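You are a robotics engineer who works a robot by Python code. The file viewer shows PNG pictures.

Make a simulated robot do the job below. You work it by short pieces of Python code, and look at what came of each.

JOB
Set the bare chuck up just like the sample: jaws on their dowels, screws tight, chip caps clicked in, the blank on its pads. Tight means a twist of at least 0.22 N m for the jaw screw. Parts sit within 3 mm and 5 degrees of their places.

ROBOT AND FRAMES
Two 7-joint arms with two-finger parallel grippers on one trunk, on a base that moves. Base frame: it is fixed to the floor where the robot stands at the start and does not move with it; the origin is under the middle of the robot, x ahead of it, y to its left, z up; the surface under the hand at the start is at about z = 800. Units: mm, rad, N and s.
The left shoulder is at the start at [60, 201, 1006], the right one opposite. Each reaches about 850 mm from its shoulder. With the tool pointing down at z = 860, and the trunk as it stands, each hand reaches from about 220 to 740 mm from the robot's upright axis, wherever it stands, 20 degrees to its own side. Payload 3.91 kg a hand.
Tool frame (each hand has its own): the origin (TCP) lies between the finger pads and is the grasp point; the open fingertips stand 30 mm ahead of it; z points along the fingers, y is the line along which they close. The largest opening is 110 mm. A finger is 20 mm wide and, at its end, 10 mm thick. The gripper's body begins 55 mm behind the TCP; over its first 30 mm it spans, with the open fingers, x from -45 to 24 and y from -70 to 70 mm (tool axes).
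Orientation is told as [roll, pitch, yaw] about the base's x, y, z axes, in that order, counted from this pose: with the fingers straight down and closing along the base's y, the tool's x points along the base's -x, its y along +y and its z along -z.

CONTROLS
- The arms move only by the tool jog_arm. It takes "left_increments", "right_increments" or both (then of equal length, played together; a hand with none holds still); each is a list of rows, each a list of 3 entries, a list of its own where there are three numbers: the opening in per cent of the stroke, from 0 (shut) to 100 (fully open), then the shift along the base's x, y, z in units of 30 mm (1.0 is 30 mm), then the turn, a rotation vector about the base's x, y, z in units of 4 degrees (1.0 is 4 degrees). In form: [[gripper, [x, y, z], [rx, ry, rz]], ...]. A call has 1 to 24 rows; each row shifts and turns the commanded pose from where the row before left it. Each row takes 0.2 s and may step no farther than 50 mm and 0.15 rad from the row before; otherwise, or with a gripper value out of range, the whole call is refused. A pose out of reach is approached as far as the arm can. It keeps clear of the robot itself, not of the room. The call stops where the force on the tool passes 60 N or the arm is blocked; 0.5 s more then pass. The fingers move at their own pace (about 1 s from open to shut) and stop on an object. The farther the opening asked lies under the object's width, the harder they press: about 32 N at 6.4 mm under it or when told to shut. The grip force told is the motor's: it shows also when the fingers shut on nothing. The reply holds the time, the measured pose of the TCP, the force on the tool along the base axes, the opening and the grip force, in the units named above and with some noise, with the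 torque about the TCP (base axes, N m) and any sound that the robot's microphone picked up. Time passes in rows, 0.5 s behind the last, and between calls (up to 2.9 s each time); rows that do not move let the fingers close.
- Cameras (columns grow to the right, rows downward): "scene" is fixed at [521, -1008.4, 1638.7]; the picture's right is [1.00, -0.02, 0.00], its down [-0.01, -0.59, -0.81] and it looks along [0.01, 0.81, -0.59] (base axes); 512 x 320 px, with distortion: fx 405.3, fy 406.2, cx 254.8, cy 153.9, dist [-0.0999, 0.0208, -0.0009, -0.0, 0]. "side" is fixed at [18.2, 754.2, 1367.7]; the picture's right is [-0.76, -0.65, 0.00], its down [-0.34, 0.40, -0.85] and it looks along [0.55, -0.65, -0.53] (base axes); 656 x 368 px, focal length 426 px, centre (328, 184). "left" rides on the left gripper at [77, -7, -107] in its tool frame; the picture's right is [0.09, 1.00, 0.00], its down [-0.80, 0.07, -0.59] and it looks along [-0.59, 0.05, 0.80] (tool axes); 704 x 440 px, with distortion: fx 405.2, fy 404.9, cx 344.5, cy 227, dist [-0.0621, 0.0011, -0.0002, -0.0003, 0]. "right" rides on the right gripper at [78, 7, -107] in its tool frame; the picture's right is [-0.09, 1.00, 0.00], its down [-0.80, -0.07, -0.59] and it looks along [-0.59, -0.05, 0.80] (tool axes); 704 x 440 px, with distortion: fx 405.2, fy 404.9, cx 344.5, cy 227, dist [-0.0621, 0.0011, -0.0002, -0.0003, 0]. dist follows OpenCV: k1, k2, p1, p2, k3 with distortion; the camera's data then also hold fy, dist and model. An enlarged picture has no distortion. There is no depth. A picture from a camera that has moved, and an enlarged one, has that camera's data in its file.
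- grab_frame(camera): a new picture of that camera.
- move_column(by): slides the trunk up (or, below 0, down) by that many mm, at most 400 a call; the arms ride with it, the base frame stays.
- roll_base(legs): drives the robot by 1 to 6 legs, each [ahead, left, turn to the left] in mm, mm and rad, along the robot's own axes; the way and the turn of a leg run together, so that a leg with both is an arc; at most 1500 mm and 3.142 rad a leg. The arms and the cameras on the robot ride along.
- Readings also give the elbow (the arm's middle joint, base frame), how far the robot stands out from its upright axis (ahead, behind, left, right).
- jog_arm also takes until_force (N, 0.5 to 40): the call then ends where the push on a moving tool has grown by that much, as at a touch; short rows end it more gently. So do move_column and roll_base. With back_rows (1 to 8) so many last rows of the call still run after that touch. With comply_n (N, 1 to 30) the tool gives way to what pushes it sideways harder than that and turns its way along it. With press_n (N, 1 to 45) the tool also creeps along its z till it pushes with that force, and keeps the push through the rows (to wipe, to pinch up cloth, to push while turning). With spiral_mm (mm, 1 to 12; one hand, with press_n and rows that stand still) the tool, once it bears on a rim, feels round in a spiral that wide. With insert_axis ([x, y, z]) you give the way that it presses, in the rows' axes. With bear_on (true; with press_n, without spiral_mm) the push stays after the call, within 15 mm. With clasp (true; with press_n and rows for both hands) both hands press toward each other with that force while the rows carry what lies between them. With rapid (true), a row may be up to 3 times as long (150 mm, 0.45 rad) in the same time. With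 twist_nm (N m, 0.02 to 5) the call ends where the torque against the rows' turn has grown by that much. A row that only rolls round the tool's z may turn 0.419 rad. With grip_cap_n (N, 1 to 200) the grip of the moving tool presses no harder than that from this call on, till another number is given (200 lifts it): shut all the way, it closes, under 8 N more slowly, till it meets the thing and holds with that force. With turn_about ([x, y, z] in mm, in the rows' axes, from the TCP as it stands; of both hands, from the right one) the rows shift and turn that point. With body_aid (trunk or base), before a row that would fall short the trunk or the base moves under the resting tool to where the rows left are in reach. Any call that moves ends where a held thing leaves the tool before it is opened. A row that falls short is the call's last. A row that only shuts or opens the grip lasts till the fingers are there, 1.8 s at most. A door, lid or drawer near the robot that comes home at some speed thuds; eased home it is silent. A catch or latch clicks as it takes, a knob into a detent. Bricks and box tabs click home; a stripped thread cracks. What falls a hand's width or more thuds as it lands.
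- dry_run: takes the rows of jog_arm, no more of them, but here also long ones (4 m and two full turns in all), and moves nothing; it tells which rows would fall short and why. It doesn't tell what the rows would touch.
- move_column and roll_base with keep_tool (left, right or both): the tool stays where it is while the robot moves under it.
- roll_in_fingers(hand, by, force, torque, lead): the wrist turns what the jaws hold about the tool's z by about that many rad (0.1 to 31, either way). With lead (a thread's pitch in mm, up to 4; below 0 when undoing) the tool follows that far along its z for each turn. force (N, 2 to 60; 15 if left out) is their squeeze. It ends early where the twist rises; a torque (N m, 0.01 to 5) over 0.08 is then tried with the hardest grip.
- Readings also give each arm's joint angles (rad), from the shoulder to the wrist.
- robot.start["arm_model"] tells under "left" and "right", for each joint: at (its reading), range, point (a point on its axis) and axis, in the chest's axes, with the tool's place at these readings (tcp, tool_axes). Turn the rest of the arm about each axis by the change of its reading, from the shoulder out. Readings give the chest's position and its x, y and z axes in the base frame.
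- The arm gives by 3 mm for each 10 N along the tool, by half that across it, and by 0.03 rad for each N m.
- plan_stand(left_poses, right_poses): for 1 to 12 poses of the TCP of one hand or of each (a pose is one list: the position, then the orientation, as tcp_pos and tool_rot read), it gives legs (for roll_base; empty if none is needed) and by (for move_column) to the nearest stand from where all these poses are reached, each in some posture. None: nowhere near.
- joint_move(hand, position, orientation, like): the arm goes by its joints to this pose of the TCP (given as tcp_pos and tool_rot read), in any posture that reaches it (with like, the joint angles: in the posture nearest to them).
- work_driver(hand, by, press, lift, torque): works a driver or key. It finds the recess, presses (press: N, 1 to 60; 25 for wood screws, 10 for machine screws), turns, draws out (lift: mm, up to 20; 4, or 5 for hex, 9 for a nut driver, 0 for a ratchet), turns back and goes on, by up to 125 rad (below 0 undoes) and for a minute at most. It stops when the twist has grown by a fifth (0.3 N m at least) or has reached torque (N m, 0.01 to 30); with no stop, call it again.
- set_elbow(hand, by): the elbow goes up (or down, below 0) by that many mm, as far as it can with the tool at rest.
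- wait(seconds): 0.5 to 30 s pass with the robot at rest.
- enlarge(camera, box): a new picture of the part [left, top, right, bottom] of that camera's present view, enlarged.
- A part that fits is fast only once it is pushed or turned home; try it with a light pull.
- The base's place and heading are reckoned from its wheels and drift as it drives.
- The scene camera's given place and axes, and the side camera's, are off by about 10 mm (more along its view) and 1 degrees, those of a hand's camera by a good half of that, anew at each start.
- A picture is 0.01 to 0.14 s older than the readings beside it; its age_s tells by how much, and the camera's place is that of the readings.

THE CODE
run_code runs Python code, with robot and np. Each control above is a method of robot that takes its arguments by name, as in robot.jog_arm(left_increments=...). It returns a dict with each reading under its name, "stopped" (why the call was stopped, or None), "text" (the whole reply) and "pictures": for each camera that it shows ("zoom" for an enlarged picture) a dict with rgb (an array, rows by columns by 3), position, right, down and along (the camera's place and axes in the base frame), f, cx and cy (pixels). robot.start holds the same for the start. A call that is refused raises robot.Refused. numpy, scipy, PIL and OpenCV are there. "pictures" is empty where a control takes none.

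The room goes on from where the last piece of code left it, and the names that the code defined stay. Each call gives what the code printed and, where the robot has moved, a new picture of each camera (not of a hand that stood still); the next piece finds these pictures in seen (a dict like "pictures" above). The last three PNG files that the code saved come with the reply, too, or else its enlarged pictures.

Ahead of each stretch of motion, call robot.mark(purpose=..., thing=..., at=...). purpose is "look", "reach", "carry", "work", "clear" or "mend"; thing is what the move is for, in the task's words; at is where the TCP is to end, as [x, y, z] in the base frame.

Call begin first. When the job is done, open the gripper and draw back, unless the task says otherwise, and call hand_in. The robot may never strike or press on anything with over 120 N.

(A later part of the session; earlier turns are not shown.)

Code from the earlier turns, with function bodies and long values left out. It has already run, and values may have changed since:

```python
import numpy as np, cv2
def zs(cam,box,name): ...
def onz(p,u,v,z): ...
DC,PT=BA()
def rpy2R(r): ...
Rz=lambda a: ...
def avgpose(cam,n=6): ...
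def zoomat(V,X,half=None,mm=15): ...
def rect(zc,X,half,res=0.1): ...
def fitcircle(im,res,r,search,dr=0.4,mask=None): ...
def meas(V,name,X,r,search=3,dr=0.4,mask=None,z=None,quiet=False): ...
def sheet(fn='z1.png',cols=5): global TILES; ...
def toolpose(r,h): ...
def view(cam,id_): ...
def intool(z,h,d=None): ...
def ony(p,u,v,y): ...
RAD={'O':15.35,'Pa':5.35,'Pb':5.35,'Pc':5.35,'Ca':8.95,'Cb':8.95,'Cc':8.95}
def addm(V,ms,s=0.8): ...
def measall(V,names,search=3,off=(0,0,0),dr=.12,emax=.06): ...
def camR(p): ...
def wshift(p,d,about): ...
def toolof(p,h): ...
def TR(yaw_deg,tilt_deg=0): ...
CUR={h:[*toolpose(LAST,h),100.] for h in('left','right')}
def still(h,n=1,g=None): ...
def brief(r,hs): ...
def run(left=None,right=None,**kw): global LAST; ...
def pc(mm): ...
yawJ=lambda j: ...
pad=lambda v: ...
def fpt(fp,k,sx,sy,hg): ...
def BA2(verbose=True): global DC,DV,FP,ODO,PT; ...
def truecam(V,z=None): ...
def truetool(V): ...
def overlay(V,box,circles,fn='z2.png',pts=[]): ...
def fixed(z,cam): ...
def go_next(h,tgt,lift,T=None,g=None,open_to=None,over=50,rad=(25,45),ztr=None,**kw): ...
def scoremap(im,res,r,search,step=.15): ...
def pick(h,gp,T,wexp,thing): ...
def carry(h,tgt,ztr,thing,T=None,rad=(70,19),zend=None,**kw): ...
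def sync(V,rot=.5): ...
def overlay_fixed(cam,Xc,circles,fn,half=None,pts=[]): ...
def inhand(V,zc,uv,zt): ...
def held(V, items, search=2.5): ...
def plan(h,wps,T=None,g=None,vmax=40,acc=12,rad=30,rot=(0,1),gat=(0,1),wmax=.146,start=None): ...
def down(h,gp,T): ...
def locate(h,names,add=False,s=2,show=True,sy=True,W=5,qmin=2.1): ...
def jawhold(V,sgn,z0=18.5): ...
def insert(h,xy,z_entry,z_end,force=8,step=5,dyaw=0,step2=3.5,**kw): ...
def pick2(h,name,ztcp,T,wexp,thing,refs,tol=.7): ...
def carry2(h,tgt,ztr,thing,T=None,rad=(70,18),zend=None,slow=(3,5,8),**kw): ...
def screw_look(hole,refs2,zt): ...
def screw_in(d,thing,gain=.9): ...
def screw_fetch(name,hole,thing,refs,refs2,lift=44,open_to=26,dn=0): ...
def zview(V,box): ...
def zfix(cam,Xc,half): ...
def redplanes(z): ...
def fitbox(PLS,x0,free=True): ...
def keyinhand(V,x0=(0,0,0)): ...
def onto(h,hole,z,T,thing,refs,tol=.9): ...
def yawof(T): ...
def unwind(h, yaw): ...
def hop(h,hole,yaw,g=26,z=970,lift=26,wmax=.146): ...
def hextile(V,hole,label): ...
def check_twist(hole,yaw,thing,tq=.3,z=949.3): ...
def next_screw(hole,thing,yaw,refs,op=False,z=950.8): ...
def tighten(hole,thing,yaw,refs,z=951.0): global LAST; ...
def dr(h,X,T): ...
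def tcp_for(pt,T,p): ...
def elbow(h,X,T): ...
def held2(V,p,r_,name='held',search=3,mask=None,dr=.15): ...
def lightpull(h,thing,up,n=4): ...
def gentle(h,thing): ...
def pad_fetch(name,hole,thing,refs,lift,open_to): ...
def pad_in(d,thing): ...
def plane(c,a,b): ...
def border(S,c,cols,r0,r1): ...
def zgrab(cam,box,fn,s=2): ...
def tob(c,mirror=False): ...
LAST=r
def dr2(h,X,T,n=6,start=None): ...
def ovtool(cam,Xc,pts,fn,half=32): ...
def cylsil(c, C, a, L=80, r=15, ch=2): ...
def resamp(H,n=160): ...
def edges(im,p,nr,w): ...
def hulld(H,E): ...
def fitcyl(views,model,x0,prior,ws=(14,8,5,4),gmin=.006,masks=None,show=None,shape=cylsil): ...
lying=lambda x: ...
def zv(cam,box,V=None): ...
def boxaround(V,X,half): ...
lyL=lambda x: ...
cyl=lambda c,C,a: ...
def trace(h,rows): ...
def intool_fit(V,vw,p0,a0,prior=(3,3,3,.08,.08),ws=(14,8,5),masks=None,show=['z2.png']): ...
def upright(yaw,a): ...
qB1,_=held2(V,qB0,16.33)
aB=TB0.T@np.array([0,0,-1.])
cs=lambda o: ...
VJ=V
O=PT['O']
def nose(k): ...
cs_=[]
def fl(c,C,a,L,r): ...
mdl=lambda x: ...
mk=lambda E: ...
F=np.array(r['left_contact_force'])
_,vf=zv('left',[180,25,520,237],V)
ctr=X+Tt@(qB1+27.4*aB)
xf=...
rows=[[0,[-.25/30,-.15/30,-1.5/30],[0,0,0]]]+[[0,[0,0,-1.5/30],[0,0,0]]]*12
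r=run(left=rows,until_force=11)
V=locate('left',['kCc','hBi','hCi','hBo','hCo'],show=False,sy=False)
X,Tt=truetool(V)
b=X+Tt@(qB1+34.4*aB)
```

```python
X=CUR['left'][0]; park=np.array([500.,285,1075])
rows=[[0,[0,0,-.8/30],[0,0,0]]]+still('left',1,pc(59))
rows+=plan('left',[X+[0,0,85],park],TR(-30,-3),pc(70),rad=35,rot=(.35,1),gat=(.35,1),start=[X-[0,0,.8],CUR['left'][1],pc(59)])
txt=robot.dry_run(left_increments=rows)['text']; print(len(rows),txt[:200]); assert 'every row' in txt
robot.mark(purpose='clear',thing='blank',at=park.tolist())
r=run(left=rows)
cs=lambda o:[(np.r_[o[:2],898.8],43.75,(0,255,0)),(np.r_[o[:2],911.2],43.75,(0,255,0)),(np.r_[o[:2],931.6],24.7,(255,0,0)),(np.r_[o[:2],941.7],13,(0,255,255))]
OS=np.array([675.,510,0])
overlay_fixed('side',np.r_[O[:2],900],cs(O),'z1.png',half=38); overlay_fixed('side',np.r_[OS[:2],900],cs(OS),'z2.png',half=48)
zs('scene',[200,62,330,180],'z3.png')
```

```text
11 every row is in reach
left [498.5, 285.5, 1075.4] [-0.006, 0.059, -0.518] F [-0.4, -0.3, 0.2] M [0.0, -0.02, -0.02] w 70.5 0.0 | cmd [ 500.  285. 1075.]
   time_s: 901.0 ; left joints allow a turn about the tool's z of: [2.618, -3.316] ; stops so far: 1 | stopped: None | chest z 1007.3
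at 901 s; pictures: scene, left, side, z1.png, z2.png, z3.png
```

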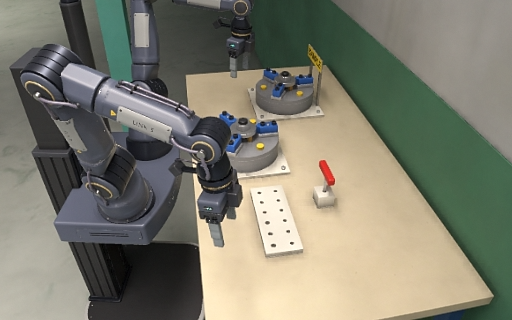

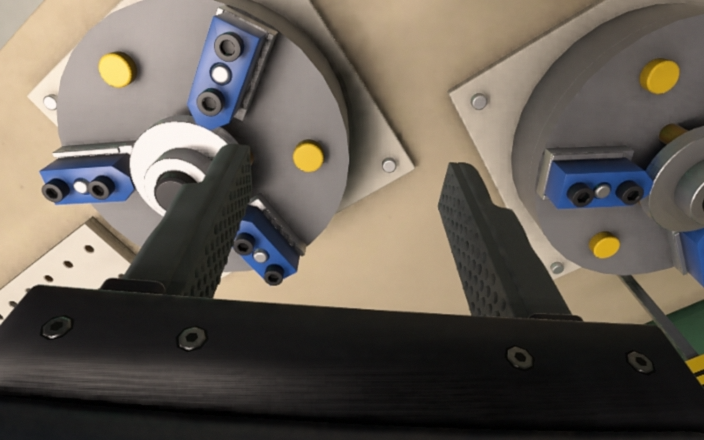

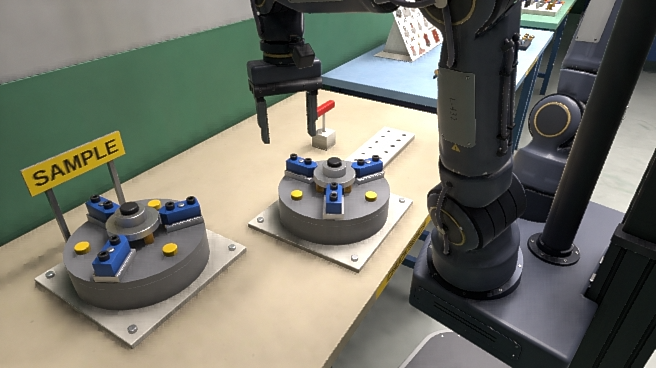

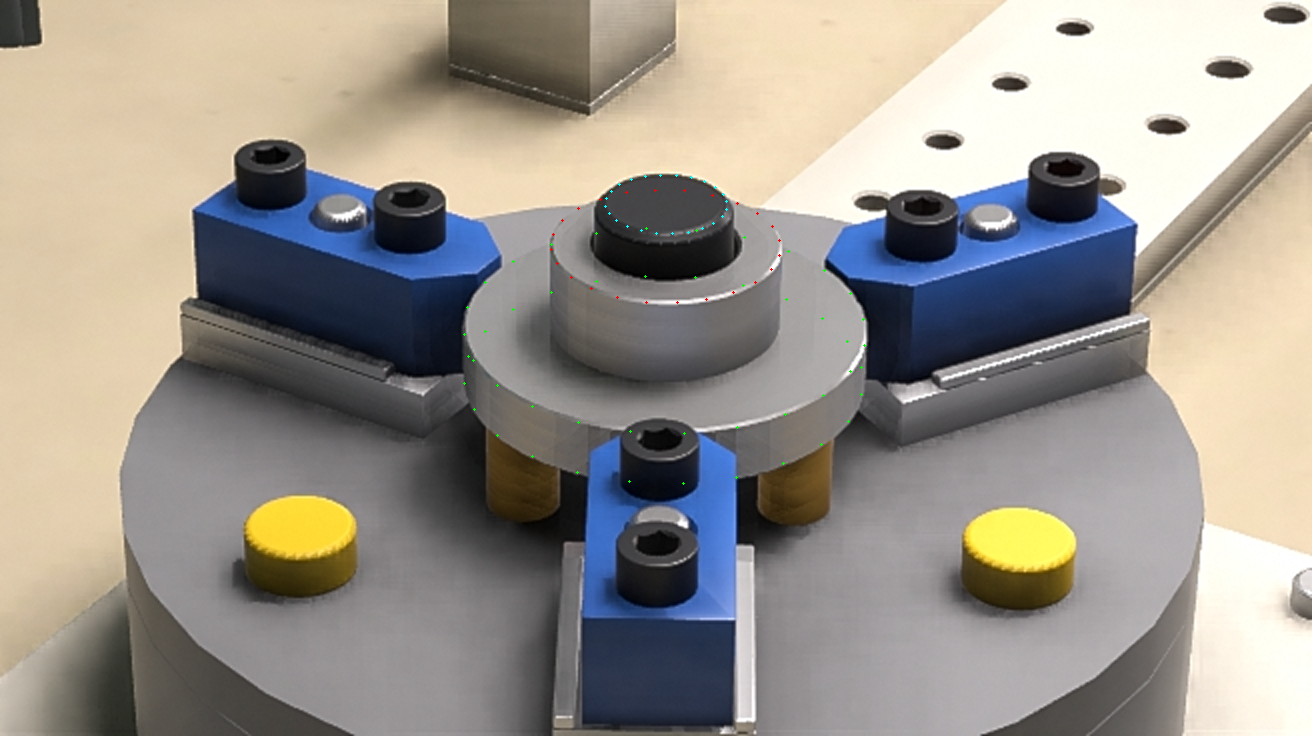

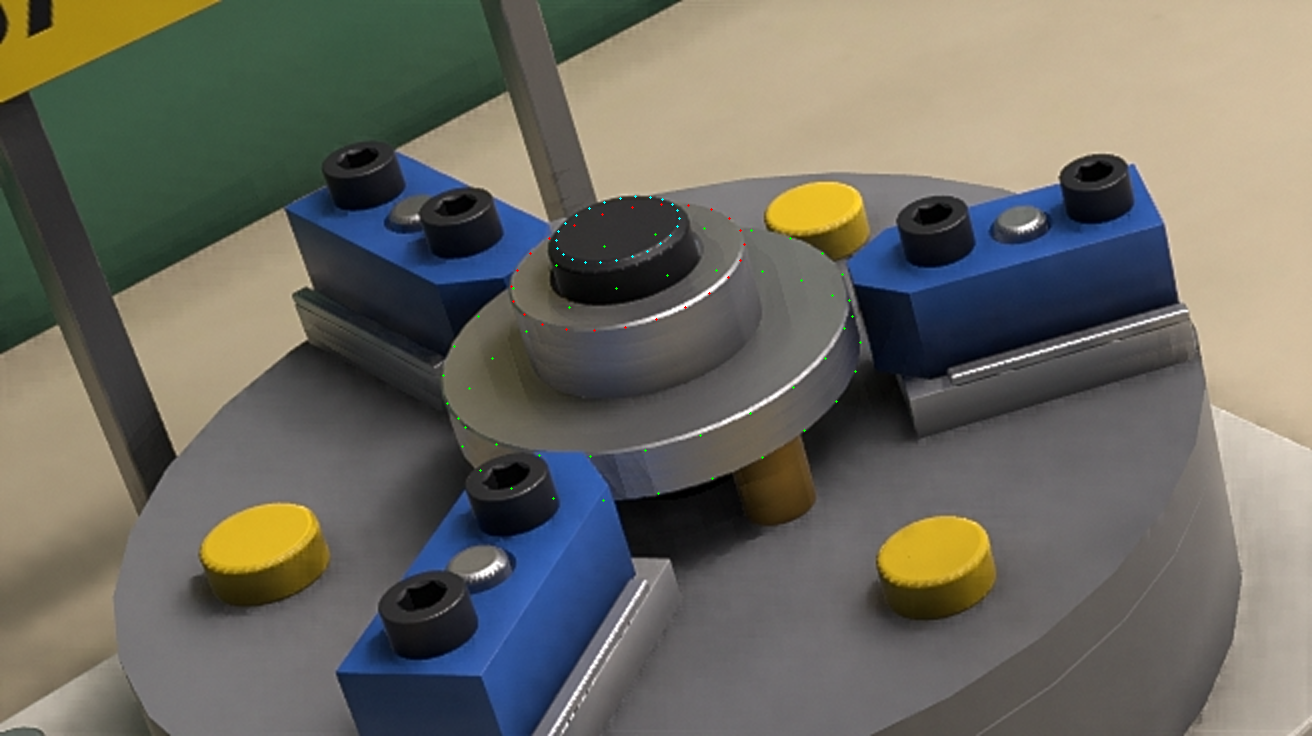

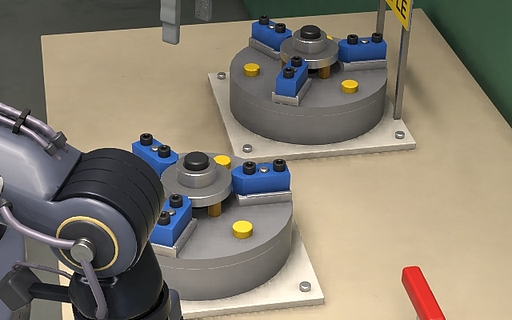

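```python
cc=lambda dO:[(PT[k]+dO,RAD[k],(255,0,0)) for k in('kCa','kCb','kCc','hAi','hAo','hBi','hBo','hCi','hCo')]
overlay_fixed('side',np.r_[O[:2],900],cc(0),'z1.png',half=38); overlay_fixed('side',np.r_[OS[:2],900],cc(np.r_[OS[:2]-O[:2],0]),'z2.png',half=48)
zs('scene',[230,140,400,265],'z3.png')
```

```text
at 901 s; pictures: z1.png, z2.png, z3.png
```

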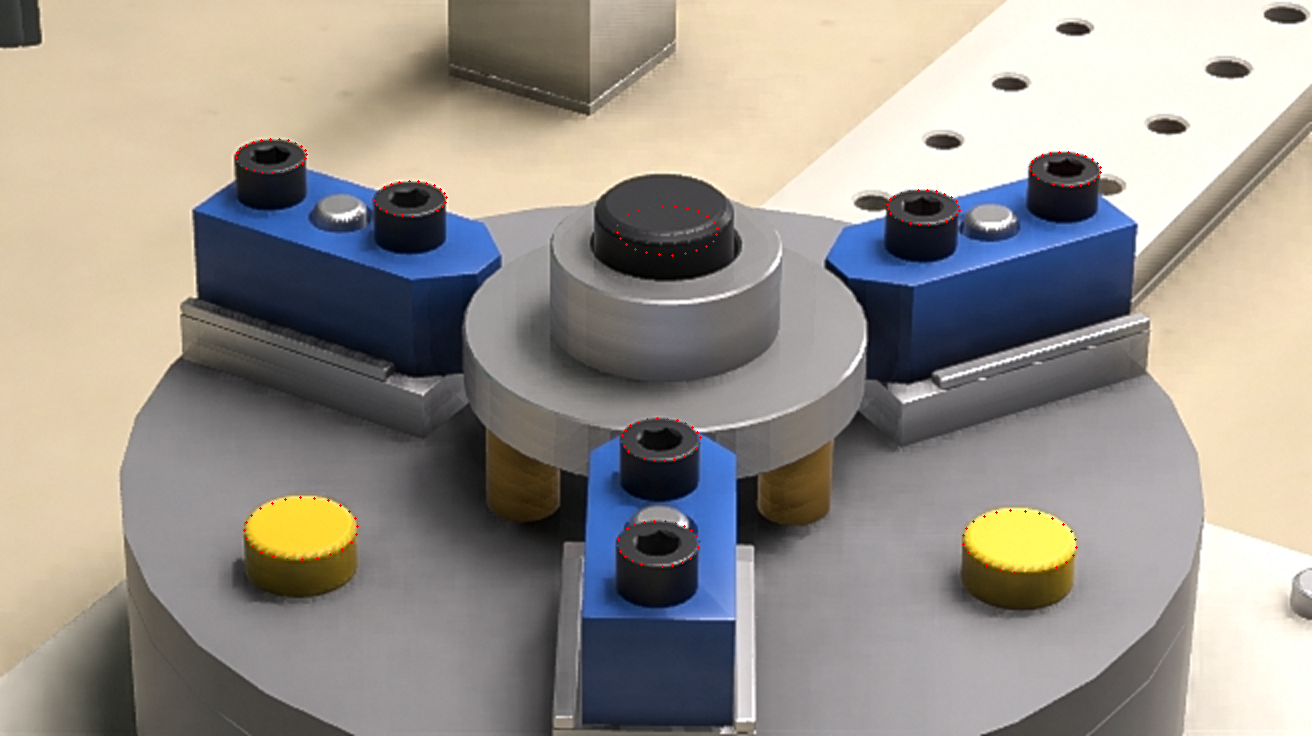

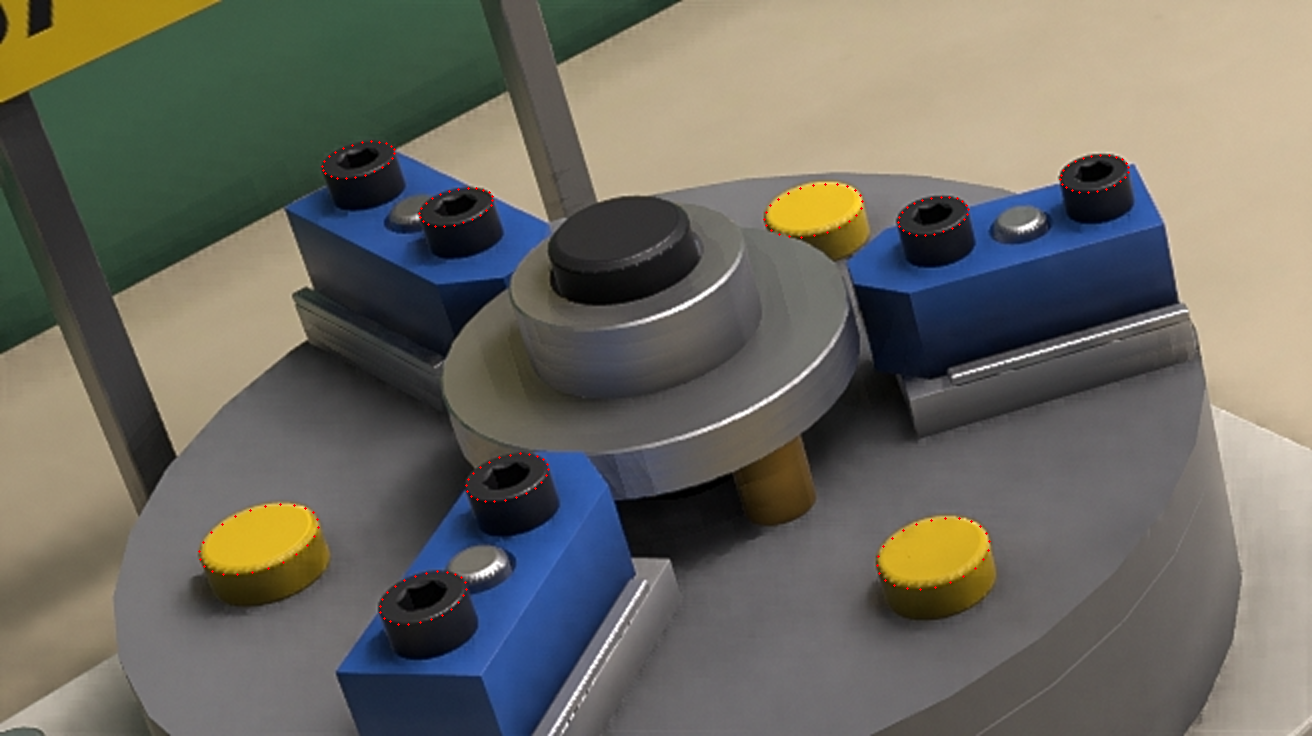

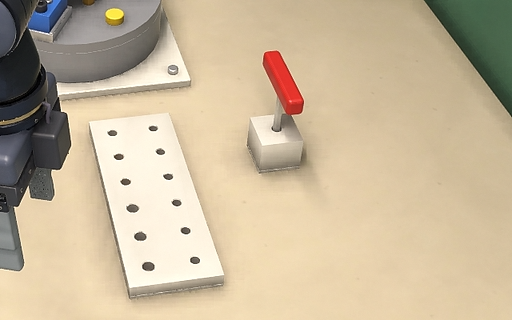

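Request:
hand_in()

```text
Handed in.
```

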